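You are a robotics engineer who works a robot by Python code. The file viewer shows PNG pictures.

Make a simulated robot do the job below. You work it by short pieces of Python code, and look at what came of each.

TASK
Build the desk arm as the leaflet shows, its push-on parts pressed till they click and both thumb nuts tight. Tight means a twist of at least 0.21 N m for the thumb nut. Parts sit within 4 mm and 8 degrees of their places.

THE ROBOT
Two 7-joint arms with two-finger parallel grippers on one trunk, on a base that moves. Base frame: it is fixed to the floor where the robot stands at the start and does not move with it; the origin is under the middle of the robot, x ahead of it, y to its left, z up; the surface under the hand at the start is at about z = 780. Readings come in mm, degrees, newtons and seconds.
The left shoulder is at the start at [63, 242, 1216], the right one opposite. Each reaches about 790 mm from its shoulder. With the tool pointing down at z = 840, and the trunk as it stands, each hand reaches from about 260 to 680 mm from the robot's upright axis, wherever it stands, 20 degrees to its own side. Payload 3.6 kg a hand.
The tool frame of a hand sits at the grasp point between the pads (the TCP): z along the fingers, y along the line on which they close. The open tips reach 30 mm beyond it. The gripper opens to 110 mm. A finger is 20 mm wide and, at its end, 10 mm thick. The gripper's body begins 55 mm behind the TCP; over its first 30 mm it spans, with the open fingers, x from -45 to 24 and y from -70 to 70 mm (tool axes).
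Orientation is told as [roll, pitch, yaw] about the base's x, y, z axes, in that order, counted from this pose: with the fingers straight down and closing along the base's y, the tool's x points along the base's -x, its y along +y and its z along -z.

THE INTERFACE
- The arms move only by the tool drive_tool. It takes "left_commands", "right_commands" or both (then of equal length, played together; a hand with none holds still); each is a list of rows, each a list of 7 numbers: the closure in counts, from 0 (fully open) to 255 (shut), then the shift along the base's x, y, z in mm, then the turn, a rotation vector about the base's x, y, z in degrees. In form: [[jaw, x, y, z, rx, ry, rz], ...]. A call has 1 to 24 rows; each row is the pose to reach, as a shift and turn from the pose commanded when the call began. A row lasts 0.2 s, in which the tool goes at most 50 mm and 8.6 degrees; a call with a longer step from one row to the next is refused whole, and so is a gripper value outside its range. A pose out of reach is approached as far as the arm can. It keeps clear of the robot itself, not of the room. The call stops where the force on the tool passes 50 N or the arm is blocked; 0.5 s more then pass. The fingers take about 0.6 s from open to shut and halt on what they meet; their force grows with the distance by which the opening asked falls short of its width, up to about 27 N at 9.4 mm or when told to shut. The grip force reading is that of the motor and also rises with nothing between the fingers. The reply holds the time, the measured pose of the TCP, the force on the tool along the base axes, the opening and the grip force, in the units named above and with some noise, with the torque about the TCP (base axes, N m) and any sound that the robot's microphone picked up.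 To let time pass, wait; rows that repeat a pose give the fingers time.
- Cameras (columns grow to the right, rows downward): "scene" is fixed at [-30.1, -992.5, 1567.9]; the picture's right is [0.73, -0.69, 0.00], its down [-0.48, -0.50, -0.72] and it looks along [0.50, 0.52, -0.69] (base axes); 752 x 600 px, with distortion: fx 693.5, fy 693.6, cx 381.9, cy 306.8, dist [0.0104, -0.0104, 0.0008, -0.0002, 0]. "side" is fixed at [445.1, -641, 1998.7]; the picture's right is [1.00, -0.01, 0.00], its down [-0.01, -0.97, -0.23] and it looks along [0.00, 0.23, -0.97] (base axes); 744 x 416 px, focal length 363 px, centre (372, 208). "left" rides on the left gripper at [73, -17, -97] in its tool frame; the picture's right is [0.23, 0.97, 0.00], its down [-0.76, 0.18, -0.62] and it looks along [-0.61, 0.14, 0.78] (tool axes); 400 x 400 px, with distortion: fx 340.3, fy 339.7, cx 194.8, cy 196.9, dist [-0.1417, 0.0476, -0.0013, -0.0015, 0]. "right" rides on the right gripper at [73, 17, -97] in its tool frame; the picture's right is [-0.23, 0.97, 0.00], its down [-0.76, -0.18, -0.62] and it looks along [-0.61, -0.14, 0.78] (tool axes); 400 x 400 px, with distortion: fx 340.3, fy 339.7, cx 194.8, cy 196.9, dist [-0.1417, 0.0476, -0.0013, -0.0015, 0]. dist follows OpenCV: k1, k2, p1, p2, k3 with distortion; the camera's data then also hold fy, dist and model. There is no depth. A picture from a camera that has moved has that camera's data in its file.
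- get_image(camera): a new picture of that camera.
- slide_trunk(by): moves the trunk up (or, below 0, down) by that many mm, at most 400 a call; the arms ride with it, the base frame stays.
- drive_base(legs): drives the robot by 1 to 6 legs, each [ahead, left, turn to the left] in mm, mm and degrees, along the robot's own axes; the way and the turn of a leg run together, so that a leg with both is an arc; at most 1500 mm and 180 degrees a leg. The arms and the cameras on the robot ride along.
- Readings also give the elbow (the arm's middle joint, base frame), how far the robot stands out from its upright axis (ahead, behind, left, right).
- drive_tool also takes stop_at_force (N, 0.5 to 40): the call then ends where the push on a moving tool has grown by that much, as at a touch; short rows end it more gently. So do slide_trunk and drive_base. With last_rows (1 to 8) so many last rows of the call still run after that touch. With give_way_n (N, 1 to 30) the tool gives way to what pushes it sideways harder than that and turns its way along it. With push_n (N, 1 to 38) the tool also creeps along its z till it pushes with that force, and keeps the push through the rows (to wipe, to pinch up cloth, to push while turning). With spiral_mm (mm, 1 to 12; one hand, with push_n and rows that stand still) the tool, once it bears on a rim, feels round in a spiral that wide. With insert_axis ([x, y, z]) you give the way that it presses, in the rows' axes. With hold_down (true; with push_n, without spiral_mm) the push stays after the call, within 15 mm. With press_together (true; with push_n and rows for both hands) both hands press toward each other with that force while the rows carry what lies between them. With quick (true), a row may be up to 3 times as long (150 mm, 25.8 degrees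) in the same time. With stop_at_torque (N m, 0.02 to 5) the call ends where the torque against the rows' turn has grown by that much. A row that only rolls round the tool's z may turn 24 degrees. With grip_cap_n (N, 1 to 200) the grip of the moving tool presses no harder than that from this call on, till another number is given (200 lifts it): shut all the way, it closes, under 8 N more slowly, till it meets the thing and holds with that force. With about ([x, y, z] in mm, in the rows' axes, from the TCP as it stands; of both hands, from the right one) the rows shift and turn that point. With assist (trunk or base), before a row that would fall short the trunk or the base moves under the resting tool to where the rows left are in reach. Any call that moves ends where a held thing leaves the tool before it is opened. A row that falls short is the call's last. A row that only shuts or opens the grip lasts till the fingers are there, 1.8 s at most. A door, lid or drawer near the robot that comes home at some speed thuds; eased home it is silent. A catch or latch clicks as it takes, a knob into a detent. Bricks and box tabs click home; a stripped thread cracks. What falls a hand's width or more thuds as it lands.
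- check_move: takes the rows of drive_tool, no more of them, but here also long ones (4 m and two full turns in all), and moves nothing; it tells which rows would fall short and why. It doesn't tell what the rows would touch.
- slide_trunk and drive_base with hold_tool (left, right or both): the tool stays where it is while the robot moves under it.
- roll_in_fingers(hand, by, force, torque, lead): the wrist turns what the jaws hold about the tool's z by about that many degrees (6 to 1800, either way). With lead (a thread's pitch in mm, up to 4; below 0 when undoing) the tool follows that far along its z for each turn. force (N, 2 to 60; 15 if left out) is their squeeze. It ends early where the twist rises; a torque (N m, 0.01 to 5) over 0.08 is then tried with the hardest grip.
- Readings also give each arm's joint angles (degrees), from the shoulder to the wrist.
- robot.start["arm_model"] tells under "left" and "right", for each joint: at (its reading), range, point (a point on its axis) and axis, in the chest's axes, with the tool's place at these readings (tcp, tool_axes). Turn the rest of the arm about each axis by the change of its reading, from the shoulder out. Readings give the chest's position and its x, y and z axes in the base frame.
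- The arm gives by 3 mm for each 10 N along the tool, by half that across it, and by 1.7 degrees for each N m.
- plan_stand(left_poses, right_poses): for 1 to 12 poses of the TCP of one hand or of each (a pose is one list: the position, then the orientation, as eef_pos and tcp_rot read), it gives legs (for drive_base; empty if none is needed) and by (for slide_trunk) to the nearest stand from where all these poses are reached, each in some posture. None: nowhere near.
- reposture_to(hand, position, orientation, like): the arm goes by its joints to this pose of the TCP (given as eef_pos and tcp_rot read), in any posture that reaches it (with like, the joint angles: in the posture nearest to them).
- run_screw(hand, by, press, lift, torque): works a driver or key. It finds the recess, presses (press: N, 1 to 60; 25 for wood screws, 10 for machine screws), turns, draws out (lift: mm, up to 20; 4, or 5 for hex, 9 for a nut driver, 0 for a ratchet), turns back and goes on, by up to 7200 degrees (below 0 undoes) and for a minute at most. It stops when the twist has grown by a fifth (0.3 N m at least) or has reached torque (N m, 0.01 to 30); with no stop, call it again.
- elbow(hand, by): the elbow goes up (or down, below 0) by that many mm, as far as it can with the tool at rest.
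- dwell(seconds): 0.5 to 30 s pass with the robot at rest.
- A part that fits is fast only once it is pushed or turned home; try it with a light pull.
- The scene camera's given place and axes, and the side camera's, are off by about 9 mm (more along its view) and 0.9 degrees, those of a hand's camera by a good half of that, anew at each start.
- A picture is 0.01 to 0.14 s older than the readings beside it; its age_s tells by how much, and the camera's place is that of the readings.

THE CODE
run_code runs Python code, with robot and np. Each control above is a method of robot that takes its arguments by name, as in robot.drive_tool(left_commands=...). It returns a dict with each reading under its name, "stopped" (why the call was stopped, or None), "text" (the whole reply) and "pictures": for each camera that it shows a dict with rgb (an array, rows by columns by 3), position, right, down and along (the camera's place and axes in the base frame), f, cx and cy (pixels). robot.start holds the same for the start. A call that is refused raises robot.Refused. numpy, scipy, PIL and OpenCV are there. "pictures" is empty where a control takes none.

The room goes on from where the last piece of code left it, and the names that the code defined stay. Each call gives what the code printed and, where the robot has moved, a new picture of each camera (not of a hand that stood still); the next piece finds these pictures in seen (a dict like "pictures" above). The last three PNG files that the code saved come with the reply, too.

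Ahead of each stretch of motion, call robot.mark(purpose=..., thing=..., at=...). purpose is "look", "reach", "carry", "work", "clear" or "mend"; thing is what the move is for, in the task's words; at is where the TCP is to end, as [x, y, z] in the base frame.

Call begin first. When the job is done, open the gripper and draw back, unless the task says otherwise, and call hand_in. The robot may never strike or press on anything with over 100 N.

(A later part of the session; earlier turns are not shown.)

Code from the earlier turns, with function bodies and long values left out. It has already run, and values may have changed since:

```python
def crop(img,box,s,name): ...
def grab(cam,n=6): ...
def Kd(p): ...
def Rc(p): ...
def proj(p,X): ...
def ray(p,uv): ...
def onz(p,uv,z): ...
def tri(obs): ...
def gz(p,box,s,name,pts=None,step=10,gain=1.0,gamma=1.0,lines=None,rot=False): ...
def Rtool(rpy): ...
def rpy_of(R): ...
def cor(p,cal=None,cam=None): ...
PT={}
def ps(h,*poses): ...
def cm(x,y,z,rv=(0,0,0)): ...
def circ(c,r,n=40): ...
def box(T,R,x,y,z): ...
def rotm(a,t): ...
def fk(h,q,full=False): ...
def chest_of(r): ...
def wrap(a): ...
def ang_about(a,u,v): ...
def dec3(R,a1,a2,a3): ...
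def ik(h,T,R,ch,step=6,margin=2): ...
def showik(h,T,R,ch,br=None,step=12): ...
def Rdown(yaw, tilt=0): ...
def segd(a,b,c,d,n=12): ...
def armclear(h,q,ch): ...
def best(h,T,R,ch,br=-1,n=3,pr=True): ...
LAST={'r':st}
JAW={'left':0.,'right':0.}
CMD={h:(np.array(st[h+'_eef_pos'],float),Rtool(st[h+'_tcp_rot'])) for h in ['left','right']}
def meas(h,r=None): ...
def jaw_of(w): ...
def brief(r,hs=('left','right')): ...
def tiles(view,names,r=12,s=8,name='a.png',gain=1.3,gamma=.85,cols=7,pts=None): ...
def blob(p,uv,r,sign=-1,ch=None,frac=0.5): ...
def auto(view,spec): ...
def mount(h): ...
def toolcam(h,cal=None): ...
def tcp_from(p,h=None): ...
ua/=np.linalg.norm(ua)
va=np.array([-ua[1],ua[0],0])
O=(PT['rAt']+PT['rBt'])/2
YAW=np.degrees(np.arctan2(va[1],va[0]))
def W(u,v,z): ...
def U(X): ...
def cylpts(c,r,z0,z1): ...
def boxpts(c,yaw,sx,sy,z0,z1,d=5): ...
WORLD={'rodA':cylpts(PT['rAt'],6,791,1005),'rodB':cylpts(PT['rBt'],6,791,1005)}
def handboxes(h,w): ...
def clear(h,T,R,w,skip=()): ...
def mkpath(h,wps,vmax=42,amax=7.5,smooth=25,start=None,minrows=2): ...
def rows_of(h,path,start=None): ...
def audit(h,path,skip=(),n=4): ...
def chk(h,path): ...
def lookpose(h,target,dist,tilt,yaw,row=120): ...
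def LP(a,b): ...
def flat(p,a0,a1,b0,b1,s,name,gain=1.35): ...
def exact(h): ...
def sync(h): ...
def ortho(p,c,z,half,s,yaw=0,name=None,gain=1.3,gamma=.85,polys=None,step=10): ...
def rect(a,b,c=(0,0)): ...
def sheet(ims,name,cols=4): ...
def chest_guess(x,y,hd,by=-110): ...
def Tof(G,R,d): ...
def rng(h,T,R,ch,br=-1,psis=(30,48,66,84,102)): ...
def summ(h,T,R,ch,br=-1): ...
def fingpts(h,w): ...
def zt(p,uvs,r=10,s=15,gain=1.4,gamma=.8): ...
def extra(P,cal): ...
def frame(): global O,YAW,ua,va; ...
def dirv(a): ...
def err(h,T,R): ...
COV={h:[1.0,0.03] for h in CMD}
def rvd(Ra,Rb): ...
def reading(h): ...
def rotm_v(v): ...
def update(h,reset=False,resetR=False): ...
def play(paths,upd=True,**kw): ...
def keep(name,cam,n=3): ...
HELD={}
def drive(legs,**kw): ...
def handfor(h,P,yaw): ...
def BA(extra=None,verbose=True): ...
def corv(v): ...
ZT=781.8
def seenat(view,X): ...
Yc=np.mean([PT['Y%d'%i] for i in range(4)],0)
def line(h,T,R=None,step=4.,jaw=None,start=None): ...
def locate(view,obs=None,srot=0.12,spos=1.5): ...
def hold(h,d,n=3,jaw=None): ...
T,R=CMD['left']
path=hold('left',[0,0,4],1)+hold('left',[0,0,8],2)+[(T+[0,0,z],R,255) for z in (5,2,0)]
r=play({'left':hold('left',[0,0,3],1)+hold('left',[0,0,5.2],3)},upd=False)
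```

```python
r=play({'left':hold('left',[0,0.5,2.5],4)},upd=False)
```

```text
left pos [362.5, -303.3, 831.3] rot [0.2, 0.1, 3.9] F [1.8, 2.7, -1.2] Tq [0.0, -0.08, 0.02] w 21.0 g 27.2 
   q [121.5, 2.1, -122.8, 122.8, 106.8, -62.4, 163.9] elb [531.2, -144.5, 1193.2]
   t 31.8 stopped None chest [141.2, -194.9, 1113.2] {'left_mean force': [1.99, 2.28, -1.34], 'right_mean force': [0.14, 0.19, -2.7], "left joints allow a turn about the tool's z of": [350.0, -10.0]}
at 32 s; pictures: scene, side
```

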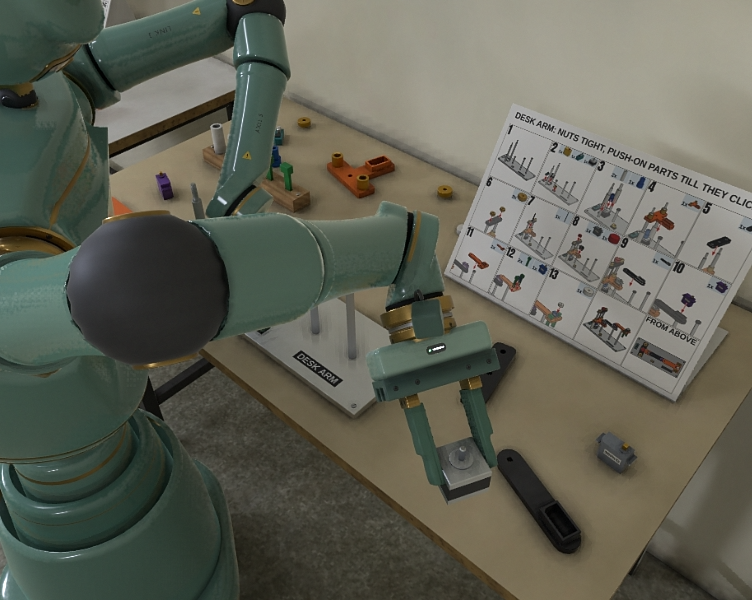

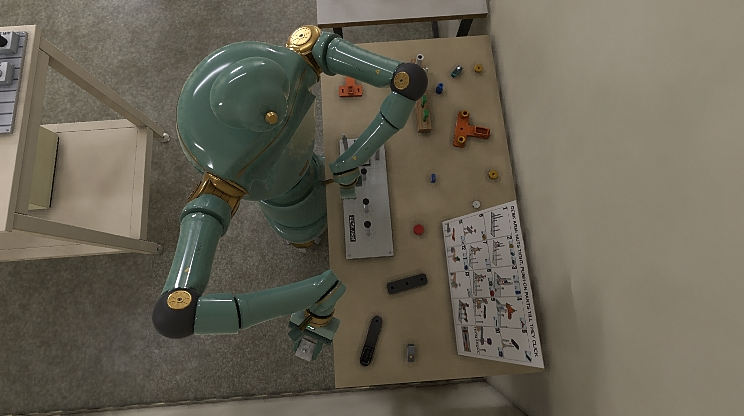

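```python
def update(h,reset=False,resetR=False):
    T,R=CMD[h];Tm,Rm=reading(h);c=COV[h]
    F=np.array(LAST['r'][h+'_contact_force'],float)+[0,0,WT.get(h,0)]
    if np.linalg.norm(F)>2.5:
        f=R.T@F;Tm=Tm-R@(f*[.15,.15,.32])
    c[0]+=0.8;c[1]+=0.01
    if reset or np.linalg.norm(Tm-T)>5.5: c[0]=1e3
    e=rvd(Rm,R)
    if resetR or np.linalg.norm(e)>1.0: c[1]=1e3
    k=c[0]/(c[0]+0.8);kr=c[1]/(c[1]+0.02)
    print('   innov',h,(Tm-T).round(1),e.round(2),'k %.2f'%k)
    CMD[h]=(T+k*(Tm-T),rotm_v(kr*e)@R);c[0]*=1-k;c[1]*=1-kr
WT={'right':2.7}
update('left',True)
T,R=CMD['left'];ch=chest_of(LAST['r'])
Rt=Rdown(40);Tt=np.array([751,149.5,ZT+8.5+30])
rng('left',Tt,Rt,ch)
pl=hold('left',[0,0,0],2,jaw_of(31))
JAW['left']=jaw_of(31)
pl+=mkpath('left',[(T+[0,0,200],None,None),(T+[60,20,265],None,None),([600,-60,1080],Rdown(20),36),([740,130,960],Rt,40),(Tt+[0,0,50],Rt,40)])
audit('left',pl,skip=('plate','table'));chk('left',pl)
```

```text
innov left [-0.6 -1.4 -6.9] [ 0.02 -0.07  0.09] k 1.00
left [751. 150. 820.] psi [-30] [168]
     30 [-38. 124.  -2.  76. 152. -54.  64.] [ 528.  169. 1194.] m12 c110
     48 [-41. 113.  14.  76. 135. -65.  77.] [ 511.  204. 1163.] m25 c109
     66 [-57. 104.  45.  76. 124. -78.  85.] [ 496.  228. 1121.] m9 c106
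     66 [ 123.   76. -135.   76.  124.  -78.   85.] [ 496.  228. 1121.] m12 c106
     84 [ 73.  79. -72.  76. 115. -93.  92.] [ 483.  238. 1073.] m49 c100
     102 [  41.   72.  -26.   76.  108. -108.   97.] [ 474.  233. 1024.] m56 c90
left 27 rows; clearance [('p1', (17.2, 'bump', 0)), ('p2', (23.2, 'body', 1)), ('lead', (46.3, 'tip1', 20)), ('rodA', (46.6, 'body', 0))]
check: every row is in reach
at 32 s; pictures: scene, side
```

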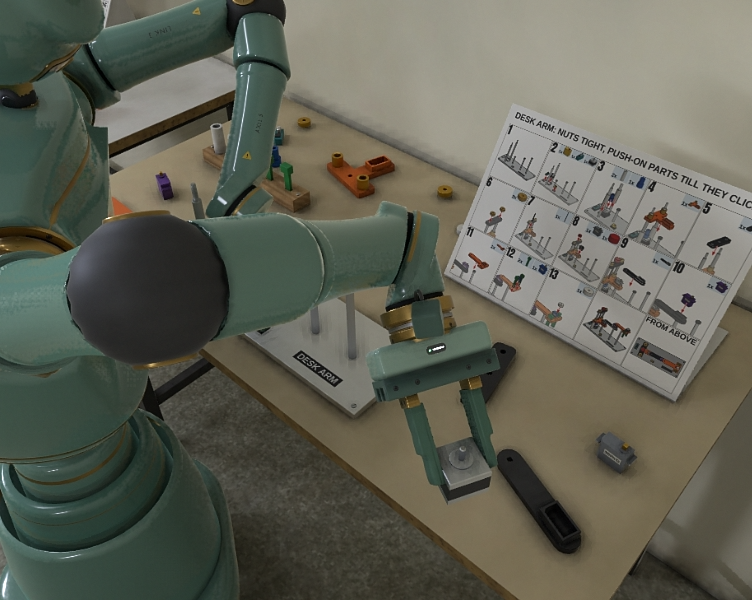

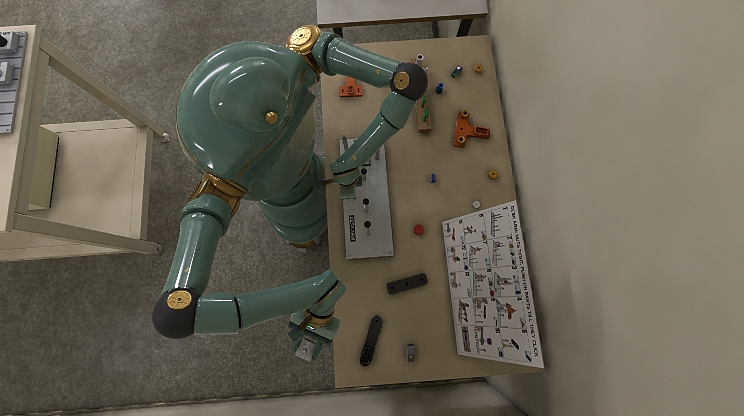

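```python
robot.mark(purpose='clear',thing='yellow switch',at=pl[9][0].round().tolist())
r=play({'left':pl[:10]},upd=False)
if not r['stopped']:
    robot.mark(purpose='reach',thing='teal board',at=Tt.round().tolist())
    r=play({'left':pl[10:]})
pl_=keep('left11','left')
sheet([ortho(pl_,Tt,ZT+16,40,10,40,polys=[rect(18,45)],step=5),gz(pl_,(100,20,300,220),4,None)],'a.png',2)
gz(grab('side'),(335,175,365,205),16,'b.png')
```

```text
left pos [424.6, -276.8, 1087.8] rot [-0.1, 0.3, 4.3] F [-0.1, 0.5, 0.2] Tq [-0.03, 0.03, -0.02] w 30.9 g 0.0 
   q [149.0, 23.9, -104.7, 116.5, 158.9, -93.6, 143.0] elb [501.9, 1.4, 1317.0]
   t 34.5 stopped None chest [141.0, -195.0, 1112.9] {"left joints allow a turn about the tool's z of": [350.0, -40.0]}
left pos [751.0, 149.2, 870.4] rot [-0.1, 0.2, 40.1] F [-1.1, -0.6, -1.0] Tq [0.04, 0.02, -0.02] w 39.6 g 0.1 
   q [120.7, 80.1, -120.9, 78.3, 123.7, -92.8, 92.5] elb [482.8, 238.3, 1118.3]
   t 38.3 stopped None chest [142.0, -195.3, 1113.6] {"left joints allow a turn about the tool's z of": [260.0, -80.0]}
   innov left [ 0.7 -0.4 -0.7] [-0.21  0.11  0.15] k 0.67
at 38 s; pictures: scene, left, side, a.png, b.png
```

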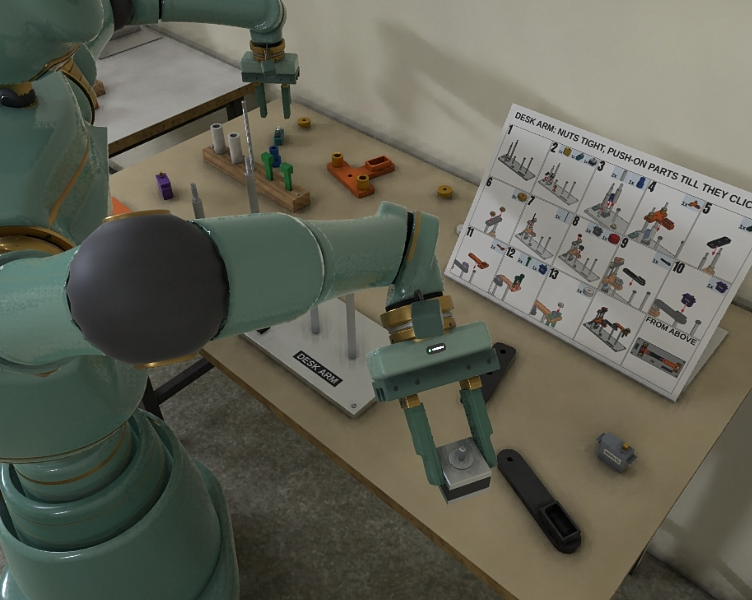

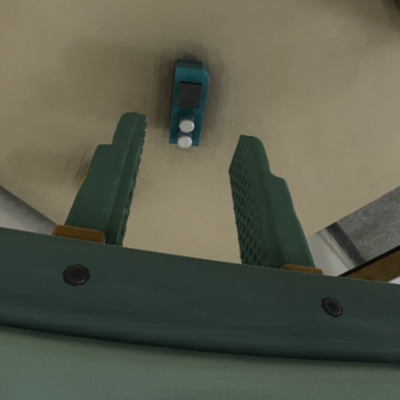

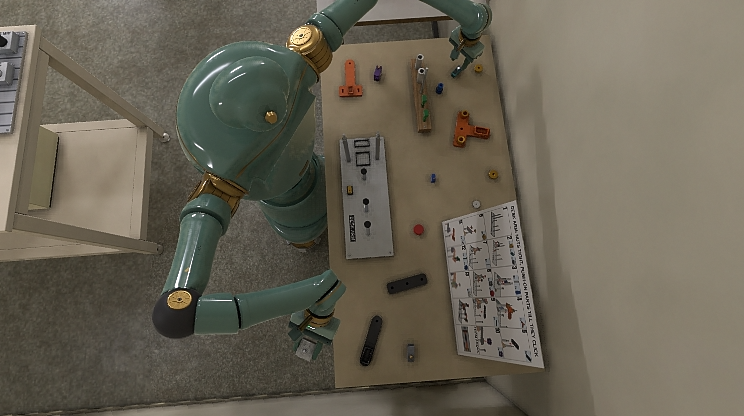

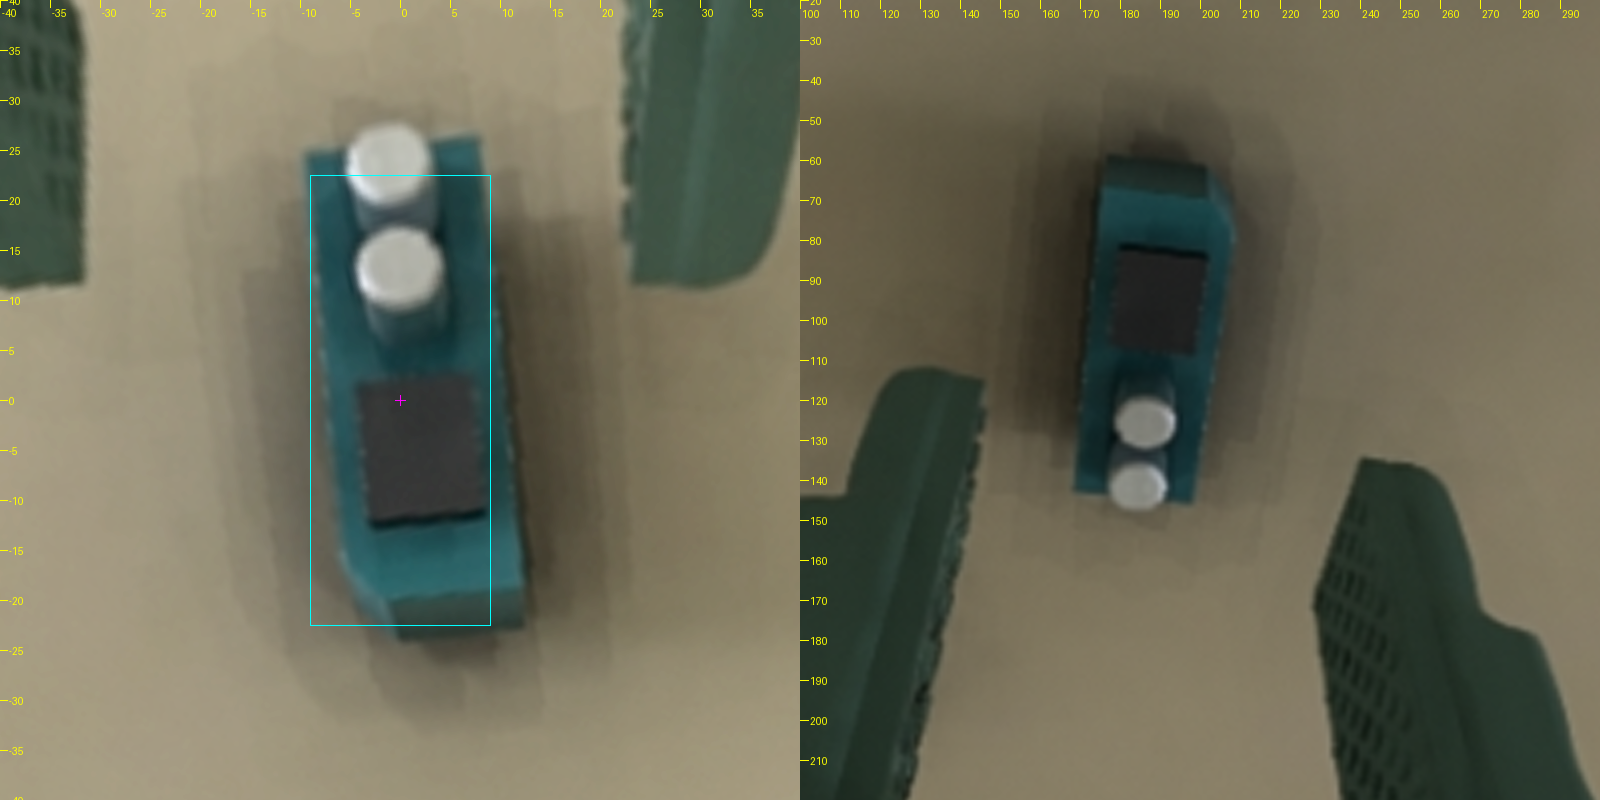

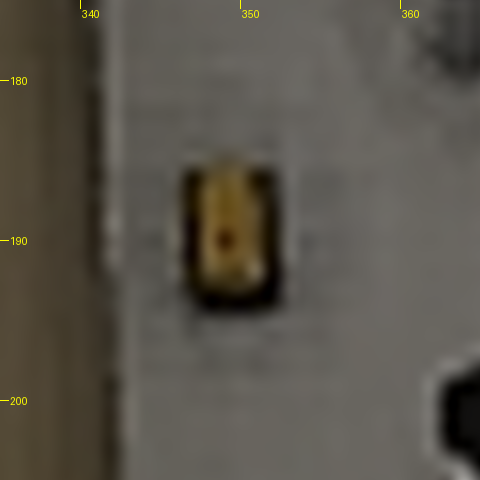

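```python
ZT=780.3
def fromortho(c,yaw,a,b): return np.array([c[0],c[1],0])+a*dirv(yaw-90)+b*dirv(yaw)
tc=fromortho(Tt,40,1.0,4.3);Tt2=tc+[0,0,ZT+7.5+30];Rt=Rdown(45.3)
robot.mark(purpose='reach',thing='teal board',at=Tt2.round().tolist())
p=mkpath('left',[(Tt2,Rt,30)],vmax=16)
p+=[(Tt2,Rt,255)]*3
r=play({'left':p})
pl_=keep('left12','left');T,R=CMD['left']
sheet([ortho(pl_,T,795,40,10,45.3,polys=[rect(18,46.4)],step=5),gz(pl_,(100,60,300,260),4,None)],'a.png',2)
```

```text
left pos [755.8, 150.9, 819.8] rot [0.0, 0.0, 45.2] F [0.2, 0.1, -0.4] Tq [0.01, 0.0, 0.01] w 17.1 g 27.0 
   q [112.4, 77.1, -122.1, 74.1, 122.0, -81.4, 91.0] elb [493.8, 229.3, 1108.2]
   t 40.7 stopped None chest [141.9, -195.3, 1113.7] {'left_mean force': [0.57, -0.82, -0.04], 'right_mean force': [0.01, 0.11, -2.55], "left joints allow a turn about the tool's z of": [260.0, -80.0]}
   innov left [0.8 0.1 1.2] [-0.04 -0.03 -0.11] k 0.62
at 41 s; pictures: scene, left, side, a.png
```

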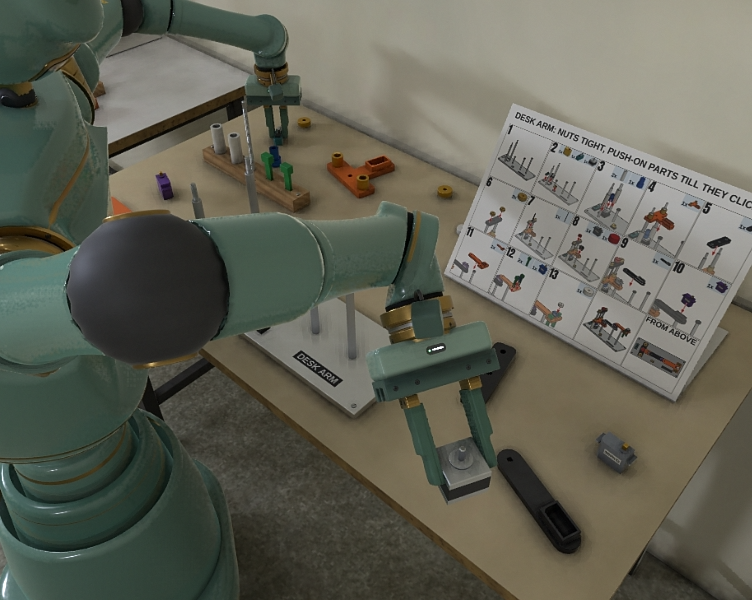

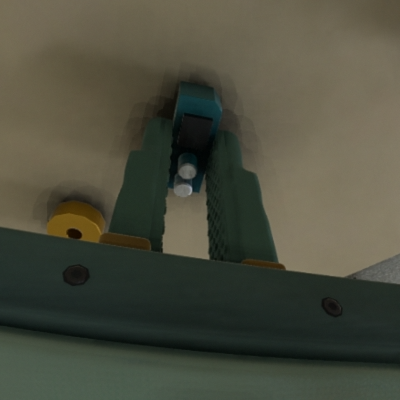

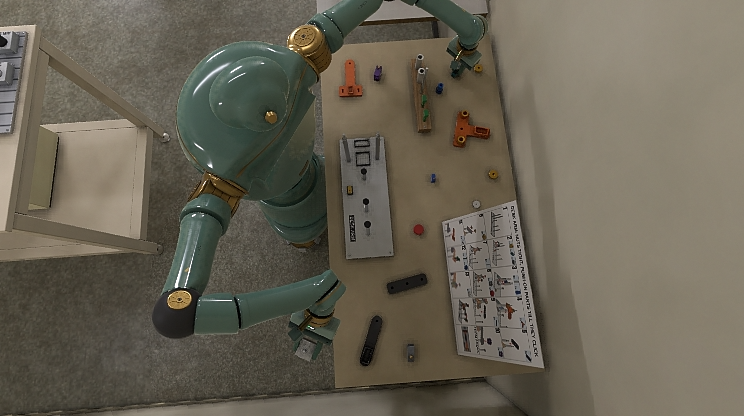

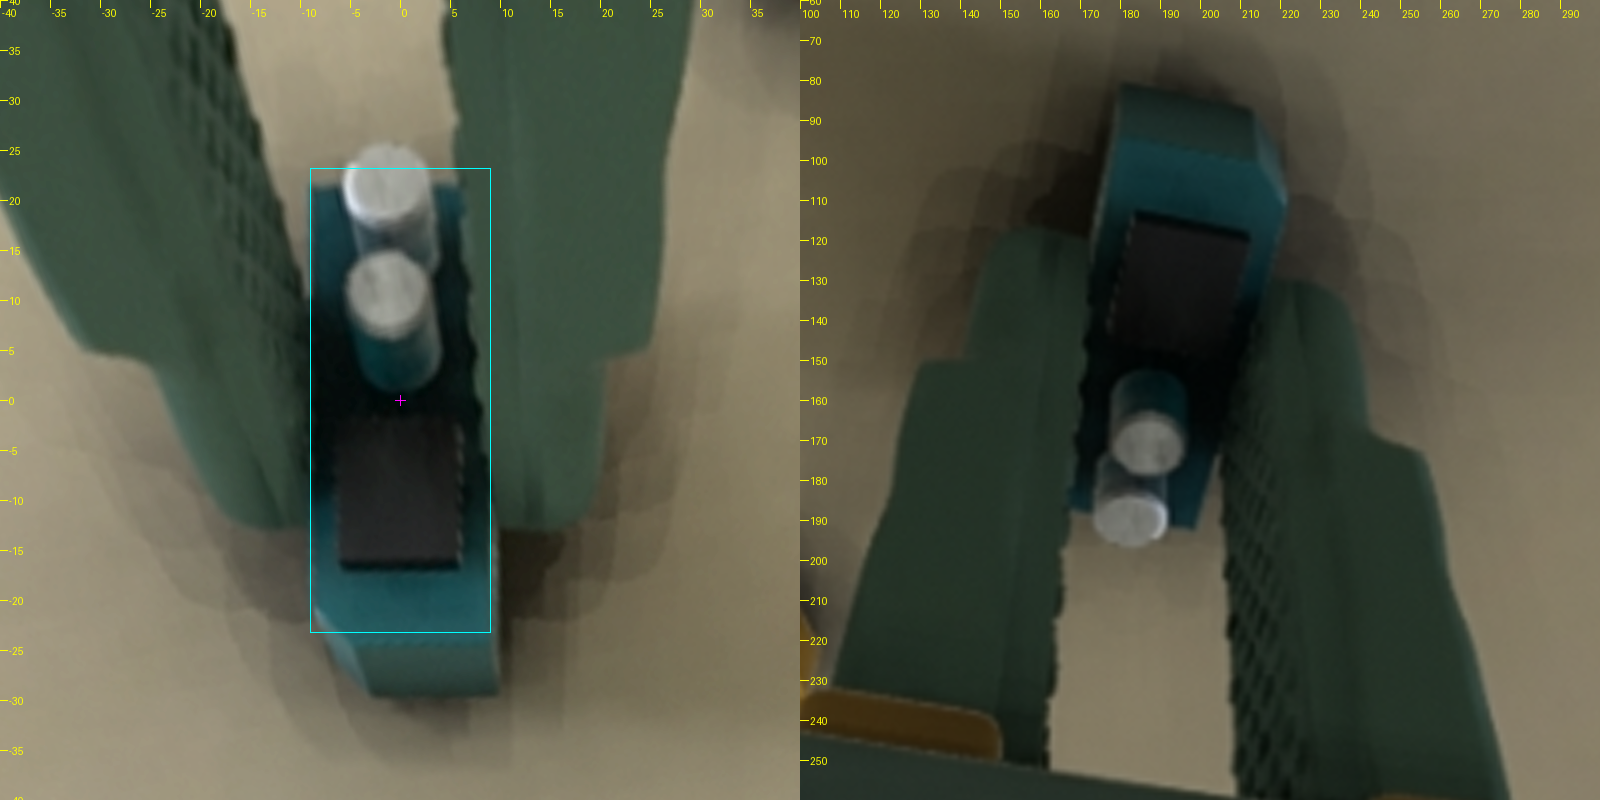

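```python
HELD['left']=dict(R=R.T@rotm([0,0,1],np.radians(45.3)),p=np.array([1.0,0,38.2]))
TP=W(-59,1,0)
Tp,Rp=handfor('left',TP,YAW);Tq,Rq=handfor('right',W(0,0,0),YAW);print(Tp,Tq,rpy_of(Rq))
R52=Rdown(94,52)
for s_ in [(70,-40,0),(70,-40,6),(80,-60,10),(80,-80,15)]:
    c=chest_guess(*s_,-106);print('==',s_)
    for dz in (0,60,200): print('motor',dz,summ('right',Tq+[0,0,dz],Rq,c))
    print('teal',summ('left',Tp,Rp,c))
    print('sp1',summ('left',Tof([607,157,850],R52,18),R52,c));print('coup',summ('left',Tof([684,75,808],R52,18),R52,c))
    print('rodA top',summ('left',Tof(W(0,-50,290),R52,18),R52,c));print('rodA bot',summ('left',Tof(W(0,-50,60),R52,18),R52,c))
```

```text
[ 406.14 -131.76  829.83] [ 407.29 -176.39  829.7 ] [ 0.   50.15 94.12]
== (70, -40, 0)
motor 0 psi30..78 30:m3/c63 42:m11/c40 54:m17/c14 66:m19/c-13 78:m8/c-39
motor 60 psi24..66 30:m8/c86 42:m15/c70 54:m14/c49 66:m7/c26
motor 200 none
teal psi42..108 42:m4/c15 54:m9/c15 66:m13/c15 78:m16/c15 90:m18/c15
sp1 psi36..108 42:m9/c212 78:m8/c212 90:m18/c189
coup psi42..108 42:m4/c138 78:m2/c138 90:m15/c138
rodA top psi30..108 30:m6/c203 42:m15/c203 54:m15/c203 66:m15/c203 78:m15/c203 90:m15/c203
rodA bot psi30..108 30:m3/c105 42:m10/c105 54:m17/c105 66:m17/c105 78:m17/c105 90:m17/c105
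== (70, -40, 6)
motor 0 psi30..78 30:m3/c66 42:m8/c44 54:m15/c18 66:m20/c-10 78:m9/c-38
motor 60 psi24..66 30:m9/c88 42:m15/c72 54:m15/c51 66:m8/c28
motor 200 none
teal psi54..108 54:m3/c15 66:m7/c15 78:m10/c15 90:m11/c15
sp1 psi78..108 78:m5/c212 90:m16/c189
coup psi42..108 42:m6/c138 90:m11/c138
rodA top psi24..108 30:m7/c203 42:m17/c203 54:m20/c203 66:m20/c203 78:m20/c203 90:m20/c203
rodA bot psi36..108 42:m6/c104 54:m13/c104 66:m18/c104 78:m22/c104 90:m22/c104
== (80, -60, 10)
motor 0 psi30..78 30:m3/c69 42:m8/c48 54:m14/c23 66:m19/c-2 78:m10/c-26
motor 60 psi24..66 30:m10/c88 42:m15/c73 54:m13/c54 66:m7/c31
motor 200 psi66..66 66:m2/c106
teal psi60..108 66:m6/c15 78:m8/c15 90:m11/c15
sp1 psi48..108 78:m3/c212 90:m14/c189
coup psi42..108 42:m6/c137 90:m8/c138
rodA top psi24..108 30:m7/c203 42:m17/c203 54:m18/c203 66:m18/c203 78:m18/c203 90:m18/c203
rodA bot psi36..108 42:m6/c105 54:m12/c105 66:m18/c105 78:m20/c105 90:m20/c105
== (80, -80, 15)
motor 0 psi30..84 30:m3/c71 42:m8/c51 54:m14/c29 66:m19/c5 78:m11/c-16
motor 60 psi24..72 30:m9/c89 42:m14/c75 54:m12/c57 66:m7/c34
motor 200 none
teal psi60..108 66:m4/c15 78:m7/c15 90:m9/c15
sp1 psi42..108 42:m3/c212 90:m10/c190
coup psi42..108 42:m7/c132 54:m3/c134 90:m2/c135
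rodA top psi24..108 30:m7/c203 42:m6/c203 54:m19/c203 66:m19/c203 78:m19/c203 90:m19/c203
rodA bot psi36..108 42:m5/c105 54:m12/c105 66:m17/c105 78:m21/c105 90:m21/c105
at 41 s; pictures: none, as the robot has not moved
```

```python
c=chest_guess(70,-40,0,-106)
for P in [(500,-400,1040),(500,-250,1060),(470,-150,1060),(440,-90,980),(415,-110,930)]:
    print(P)
    for yw,th in [(94,50),(94,30),(120,50),(120,30),(150,50),(150,30)]:
        print('   ',yw,th,summ('right',np.array(P,float),Rdown(yw,th),c))
```

```text
(500, -400, 1040)
    94 50 psi48..66 54:m8/c115 54:m7/c115 66:m4/c115 66:m4/c115
    94 30 psi42..84 42:m3/c163 54:m12/c163 66:m20/c163 66:m12/c163 78:m15/c163 78:m15/c163
    120 50 psi42..78 42:m4/c122 54:m5/c122 66:m5/c122 66:m5/c122 78:m5/c122 78:m5/c122
    120 30 psi42..96 42:m5/c163 54:m13/c163 66:m13/c163 66:m3/c163 78:m13/c163 78:m13/c163 90:m13/c158 90:m13/c158
    150 50 none
    150 30 psi42..108 42:m6/c163 54:m7/c163 66:m7/c163 78:m7/c163 90:m7/c163 90:m7/c163
(500, -250, 1060)
    94 50 psi24..42 30:m7/c138 42:m3/c138
    94 30 psi30..66 30:m5/c163 42:m11/c163 54:m9/c161 66:m3/c158
    120 50 psi24..60 30:m7/c130 42:m15/c130 54:m15/c130
    120 30 psi36..78 42:m7/c160 54:m17/c160 66:m3/c160 66:m18/c160 78:m6/c156 78:m8/c156
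    150 50 none
    150 30 psi48..96 54:m6/c163 54:m9/c163 66:m9/c163 66:m9/c163 78:m9/c161 78:m9/c161 90:m4/c137 90:m9/c137
(470, -150, 1060)
    94 50 none
    94 30 none
    120 50 psi24..48 30:m12/c159 42:m10/c154
    120 30 psi24..66 30:m6/c163 42:m15/c161 54:m13/c156 66:m7/c147
    150 50 psi30..66 30:m6/c153 42:m8/c153 54:m8/c151 66:m8/c142
    150 30 psi36..84 42:m11/c163 54:m14/c160 66:m14/c154 78:m14/c143
(440, -90, 980)
    94 50 none
    94 30 psi24..72 30:m6/c150 42:m8/c142 54:m9/c130 66:m6/c115
    120 50 psi24..54 30:m6/c144 42:m10/c132 54:m7/c116
    120 30 psi24..78 30:m16/c154 42:m21/c146 54:m21/c134 66:m18/c119 78:m9/c100
    150 50 psi24..66 30:m10/c144 42:m13/c137 54:m13/c124 66:m12/c105
    150 30 psi24..84 30:m13/c147 42:m14/c144 54:m14/c137 66:m14/c125 78:m14/c104
(415, -110, 930)
    94 50 psi30..48 30:m3/c128 42:m3/c114
    94 30 psi24..84 30:m14/c134 42:m18/c124 54:m18/c108 66:m16/c88 78:m10/c62
    120 50 psi30..66 30:m2/c135 42:m7/c121 54:m12/c103 66:m4/c82
    120 30 psi24..84 30:m14/c127 42:m17/c121 54:m17/c111 66:m17/c93 78:m17/c66
    150 50 psi30..66 30:m4/c113 42:m8/c103 54:m8/c88 66:m8/c69
    150 30 psi24..90 30:m7/c102 42:m7/c99 54:m7/c92 66:m7/c80 78:m7/c64 90:m6/c42
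at 41 s; pictures: none, as the robot has not moved
```

```python
def basepose():
    cp,cR=chest_of(LAST['r']);hd=np.degrees(np.arctan2(-cR[0,1],cR[1,1]));off=45+0.327*(1218-cp[2])
    return (cp-off*dirv(hd))[:2],hd
def leg_to(x,y,hd):
    p,h0=basepose();d=np.radians(hd-h0);v=rotm([0,0,1],-np.radians(h0)-d/2)@np.array([x-p[0],y-p[1],0])/np.sinc(d/2/np.pi)
    return [round(float(v[0]),1),round(float(v[1]),1),round(float(hd-h0),1)]
T,R=CMD['left']
pl=mkpath('left',[(T+[0,0,60],None,None),([720,100,1010],Rdown(35),None),([620,20,1060],Rdown(20),None),([510,-30,1050],Rdown(10),None)])
audit('left',pl);chk('left',pl);print(basepose(),leg_to(70,-40,0))
robot.mark(purpose='carry',thing='teal board',at=Tp.round().tolist())
r=play({'left':pl})
if not r['stopped']: r=drive([leg_to(70,-40,0)],hold_tool='left');print(basepose())
```

```text
left 14 rows; clearance [('table', (15.8, 'tip1', 0)), ('lead', (63.6, 'tip1', 8)), ('sp2', (80.3, 'cam', 0)), ('sp1', (82.0, 'body', 0))]
check: every row is in reach
(array([  72.02, -158.23]), np.float64(-27.94373865095874)) [-30.8, 115.4, 27.9]
left pos [509.0, -29.3, 1046.7] rot [-0.2, -0.4, 10.1] F [-0.6, -0.2, -0.2] Tq [-0.01, 0.0, 0.06] w 17.0 g 27.4 
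   q [149.7, 80.0, -108.5, 137.6, 161.9, -128.6, 143.3] elb [465.6, 247.3, 1160.7]
   t 43.9 stopped None chest [140.6, -195.5, 1112.6] {"left joints allow a turn about the tool's z of": [320.0, -30.0]}
   innov left [-1.   0.3 -3.2] [-0.13 -0.32  0.15] k 0.62
left pos [511.5, -32.2, 1046.7] rot [0.0, 0.1, 9.5] F [0.3, 0.3, 0.3] Tq [-0.03, 0.02, -0.02] w 17.0 g 26.6 
   q [130.8, 14.6, -98.4, 100.0, 148.4, -102.2, 123.9] elb [446.1, 247.5, 1250.9]
right pos [535.1, -483.3, 1030.2] rot [0.0, 50.0, 94.1] F [-0.5, 0.1, -2.5] Tq [0.07, -0.01, -0.01] w 41.9 g 27.2 
   q [-21.6, 135.3, 25.3, 116.8, 120.0, -117.1, -4.0] elb [316.3, -490.9, 1283.7]
   t 48.6 stopped None chest [150.9, -38.8, 1112.8] {}
[69.5, -37.5, -0.4] [523.0, 318.0, 348.0, 531.0]
(array([ 71.5 , -38.01]), np.float64(-0.5672096869233378))
at 49 s; pictures: scene, right, left, side
```

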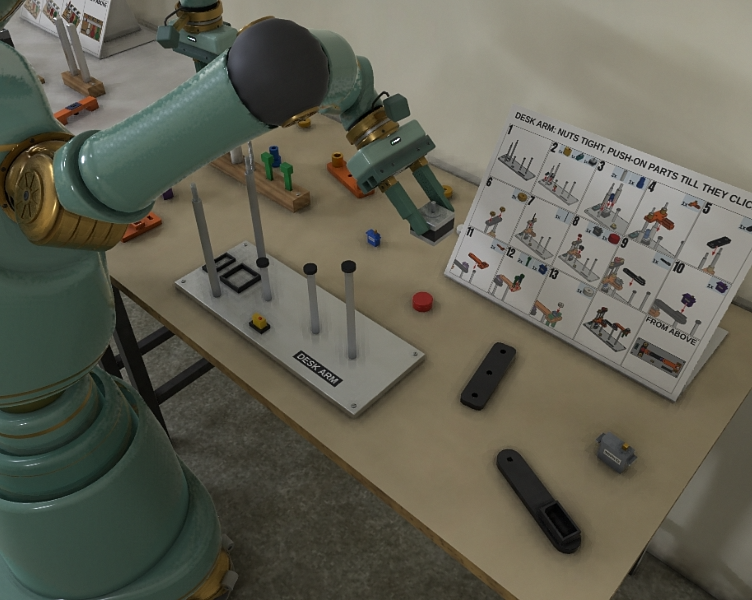

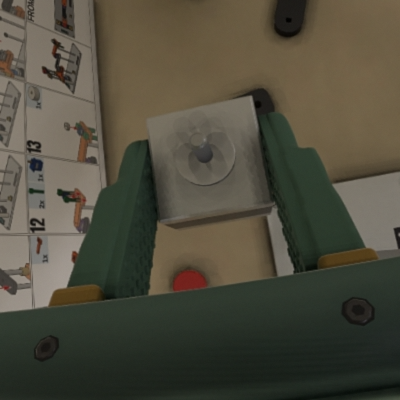

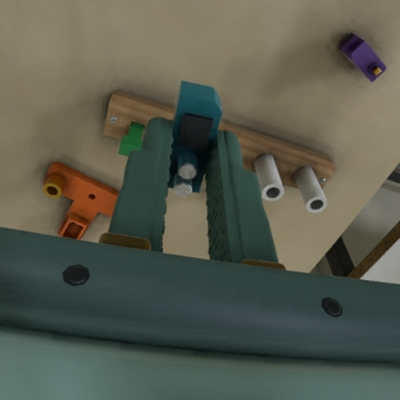

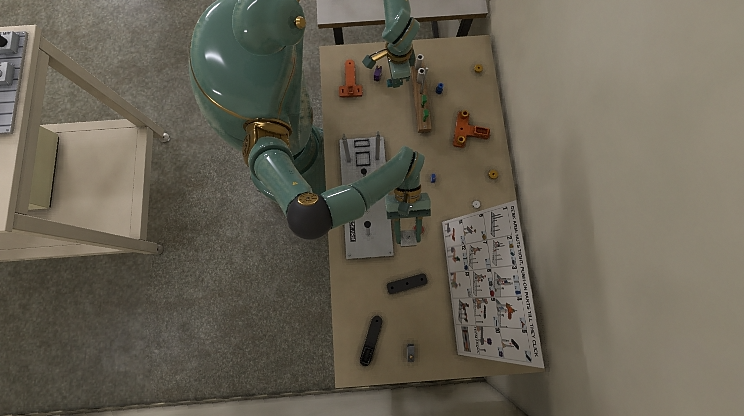

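```python
keep('left13','left')
WORLD['yellow']=boxpts(Yc,YAW,12,22,791,812)
Tp,Rp=handfor('left',TP,YAW)
pl=mkpath('left',[(Tp+[8,30,130],Rp,None),(Tp+[0,0,50],Rp,None)],vmax=30)
audit('left',pl,n=5);chk('left',pl+[(Tp,Rp,255)]);print([(round(d,1),a,b) for d,a,b in clear('left',Tp,Rp,28,('plate','table'))[:6]])
r=play({'left':pl});print('armclear',armclear('left',r['left_joint angles'],chest_of(r)))
pl_=keep('left14','left')
sheet([ortho(pl_,W(-40,0,0),O[2]+5,50,8,YAW,polys=[rect(25,53.4,(-19,1)),rect(49.2,49.2,(40,0))],step=5),gz(pl_,(0,0,400,400),2,None,step=20,pts=proj(pl_,[PT[n] for n in['T0','T2','T3','M0','M1','M2','M3','sNL','sFL','cNL','cFL']]))],'a.png',2)
```

```text
left 10 rows; clearance [('rodB', (16.0, 'body', 8)), ('rodA', (18.0, 'cam', 9)), ('lead', (137.2, 'tip1', 0))]
check: every row is in reach
[(np.float64(0.0), 'wrist', 'rodA'), (np.float64(0.0), 'wrist', 'rodB'), (np.float64(16.4), 'flange', 'rodB'), (np.float64(16.6), 'body', 'rodB'), (np.float64(18.0), 'cam', 'rodA'), (np.float64(19.6), 'flange', 'rodA')]
left pos [404.6, -130.9, 879.7] rot [-0.1, -0.3, 3.8] F [0.0, 0.4, -0.4] Tq [0.0, -0.01, -0.03] w 17.0 g 27.5 
   q [115.7, -7.3, -106.7, 106.1, 120.8, -81.7, 138.0] elb [471.7, 133.3, 1170.0]
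   t 51.1 stopped None chest [150.9, -39.3, 1114.0] {"left joints allow a turn about the tool's z of": [350.0, -70.0]}
   innov left [-1.2  0.4  0.3] [-0.14 -0.29 -0.16] k 0.72
armclear 40.845136768519865
at 51 s; pictures: scene, left, side, a.png
```

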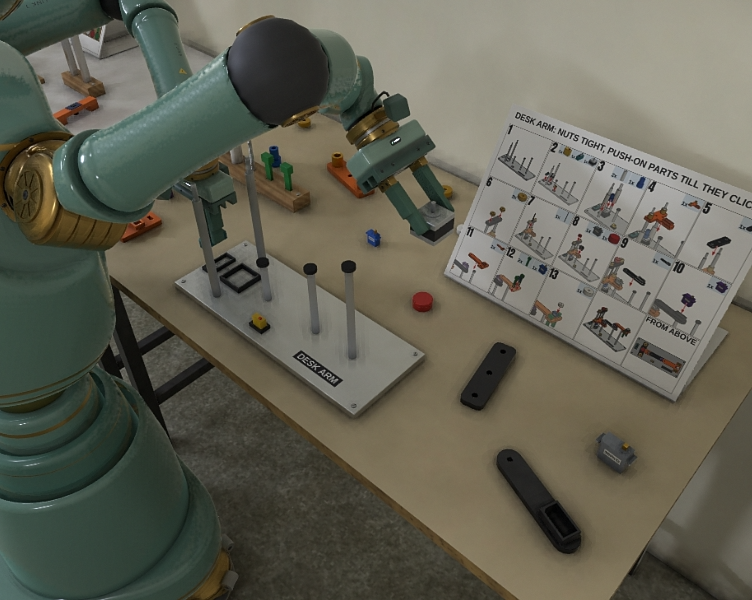

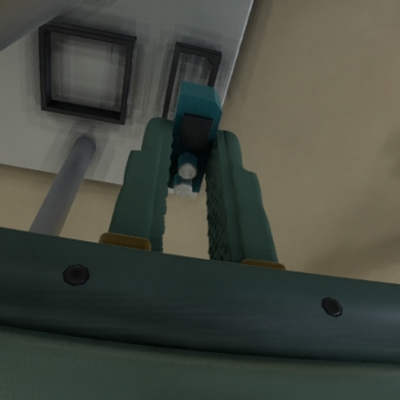

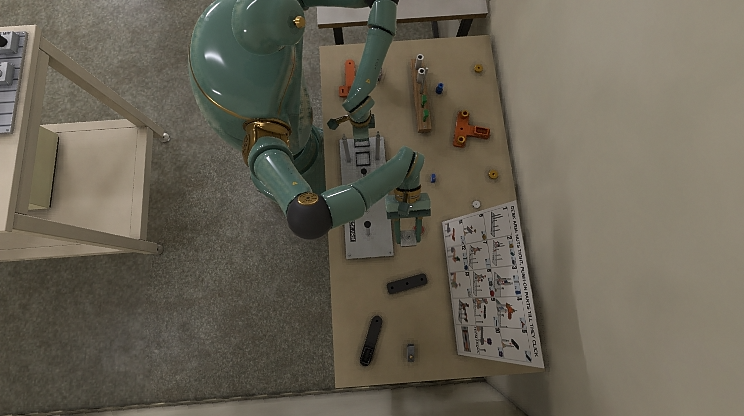

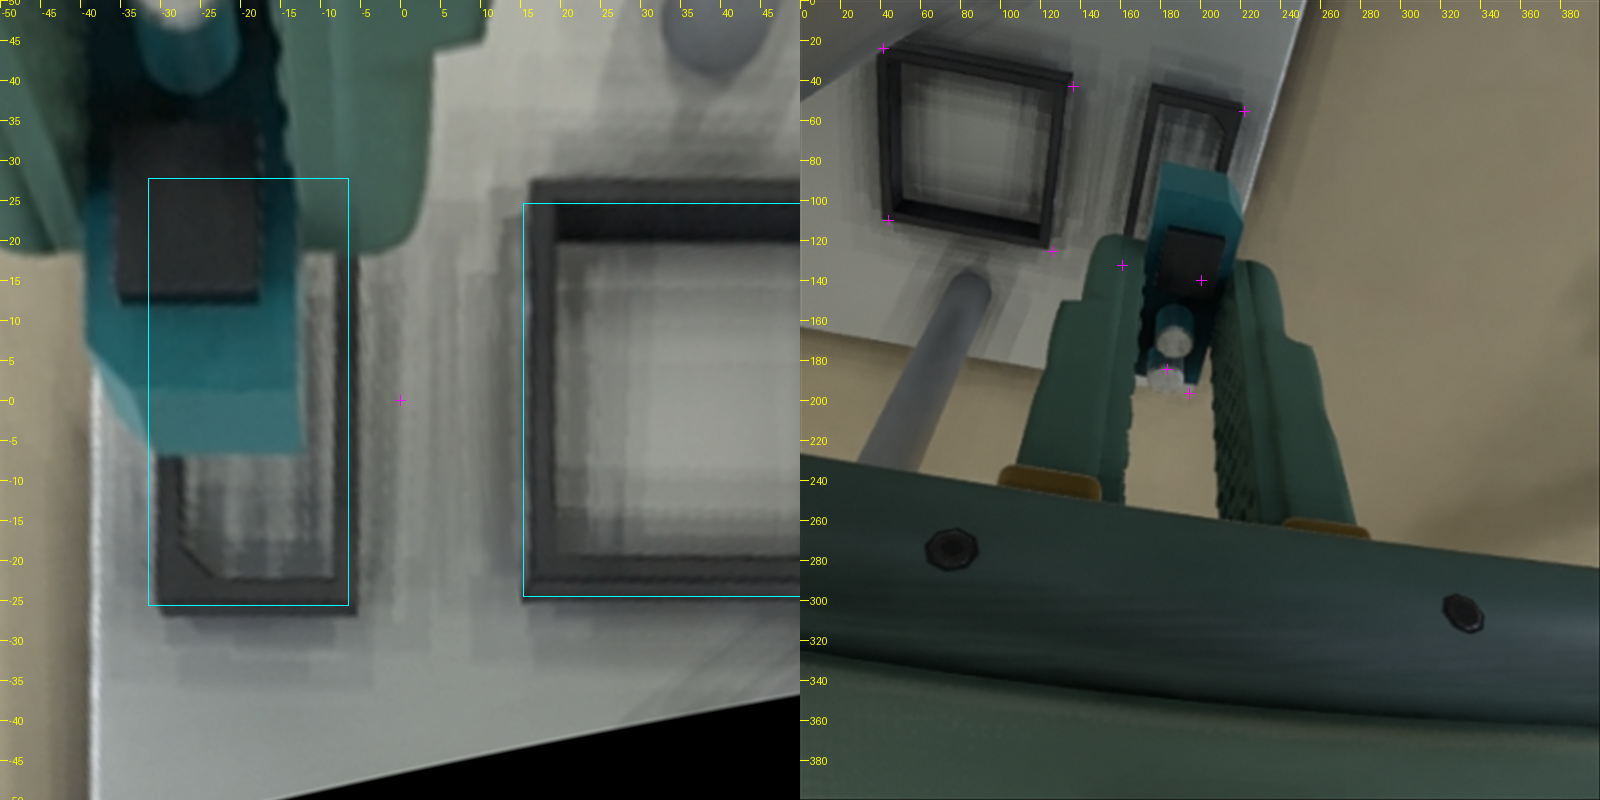

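```python
TPh=W(-58,1.5,0);Tp,Rp=handfor('left',TPh,YAW)
r=play({'left':mkpath('left',[(Tp+[0,0,8.5],Rp,None)],vmax=14)})
pl_=keep('left15','left');T,R=CMD['left'];b=T+R@HELD['left']['p'];print(U(b))
sheet([ortho(pl_,TPh,O[2]+5,40,10,YAW,polys=[rect(25,53.4)],step=5),ortho(pl_,TPh,b[2],40,10,YAW,polys=[rect(18,46.4)],step=5)],'a.png',2)
```

```text
left pos [406.9, -133.6, 838.4] rot [-0.1, -0.1, 3.9] F [-0.6, 0.0, -0.3] Tq [0.02, 0.01, -0.02] w 17.0 g 27.5 
   q [110.6, -8.8, -111.0, 103.6, 114.8, -78.8, 137.4] elb [471.0, 124.0, 1143.3]
   t 52.4 stopped None chest [151.0, -39.3, 1113.9] {"left joints allow a turn about the tool's z of": [340.0, -60.0]}
   innov left [ 0.8 -0.5 -0.4] [-0.06 -0.1  -0.06] k 0.63
[-57.61   2.04   8.26]
at 52 s; pictures: scene, left, side, a.png
```

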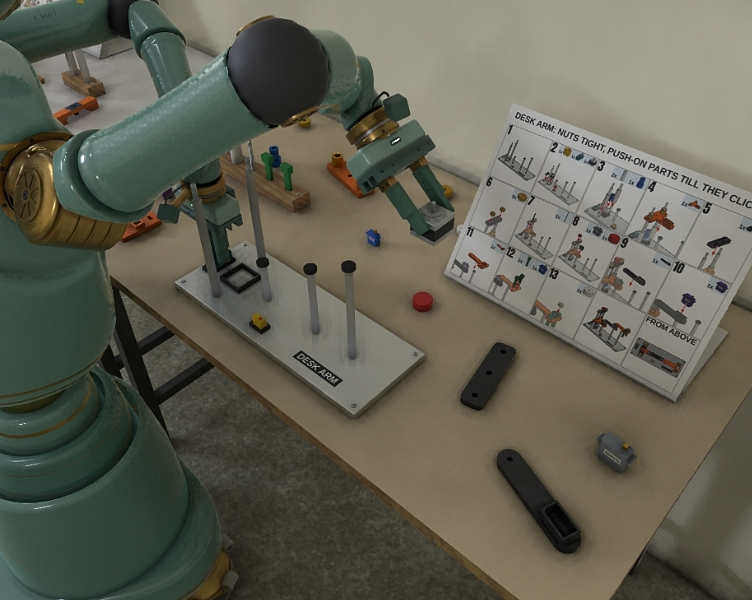

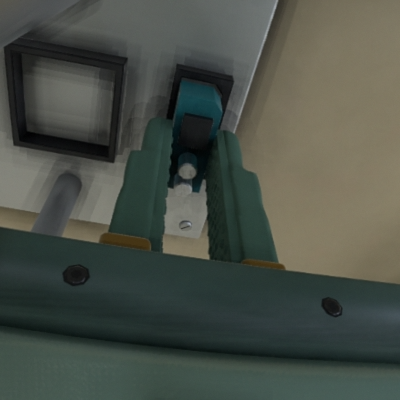

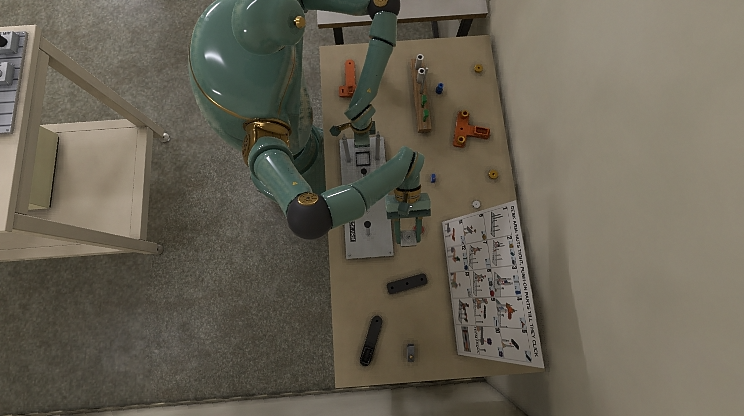

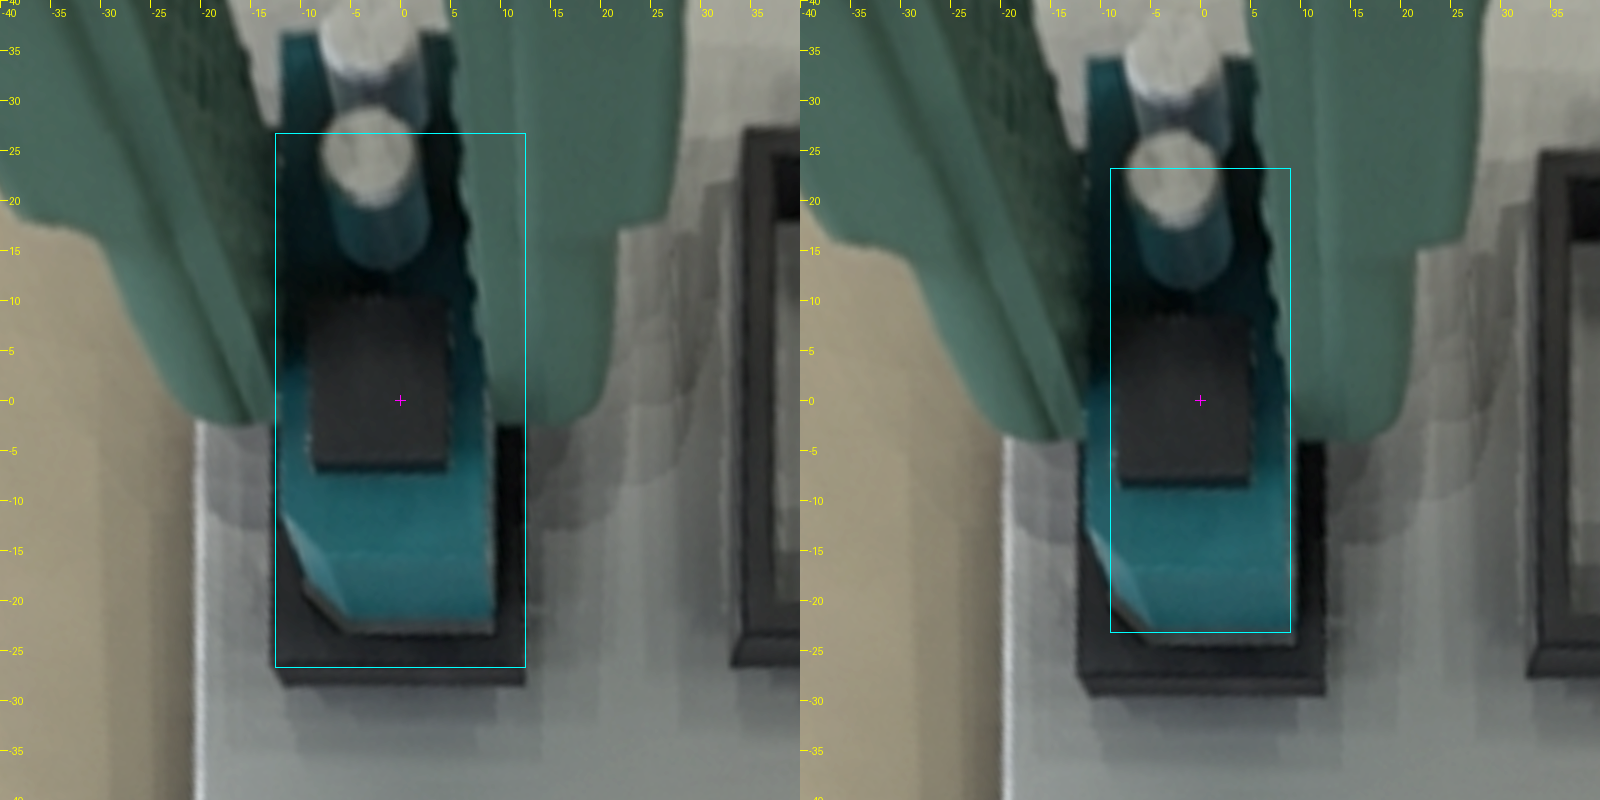

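```python
robot.mark(purpose='work',thing='teal board',at=Tp.round().tolist())
r=play({'left':hold('left',-0.4*ua-0.1*va-[0,0,0.5],1)},upd=False)
r=play({'left':hold('left',[0,0,0],2)},push_n=18,spiral_mm=2)
T,R=reading('left');print(U(T+R@HELD['left']['p']))
```

```text
left pos [407.0, -132.8, 837.8] rot [-0.1, -0.1, 3.9] F [1.0, -1.0, -0.2] Tq [0.0, 0.01, 0.0] w 17.0 g 26.9 
   q [110.5, -8.8, -111.0, 103.7, 114.7, -78.8, 137.4] elb [474.5, 125.5, 1137.3]
   t 52.8 stopped None chest [151.0, -39.3, 1114.0] {"left joints allow a turn about the tool's z of": [340.0, -60.0]}
left pos [406.5, -133.7, 830.9] rot [0.1, 0.1, 4.1] F [-0.9, 0.7, 0.7] Tq [0.01, 0.01, -0.01] w 17.0 g 27.1 
   q [109.7, -9.1, -111.7, 103.0, 114.3, -78.4, 137.0] elb [474.2, 124.8, 1138.0]
   t 54.9 stopped stopped in row 2 (left hand): it sank and bears again, or is held from two sides; the commanded pose is now the measured one chest [150.6, -39.1, 1113.9] {'left_mean force': [-0.87, 0.21, 4.94], 'right_mean force': [-0.09, -0.21, -2.51], "left joints allow a turn about the tool's z of": [340.0, -50.0], 'the left tool went since the first touch': [-0.2, -0.1, -0.8], 'heard': 'snap', 'stopped in row 2 (left hand)': 'it sank and bears again, or is held from two sides; the commanded pose is now the measured one'}
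   innov left [-0.9 -0.5 -7. ] [0.16 0.2  0.09] k 1.00
[-57.64   0.87   0.73]
at 55 s; pictures: scene, left, side
```

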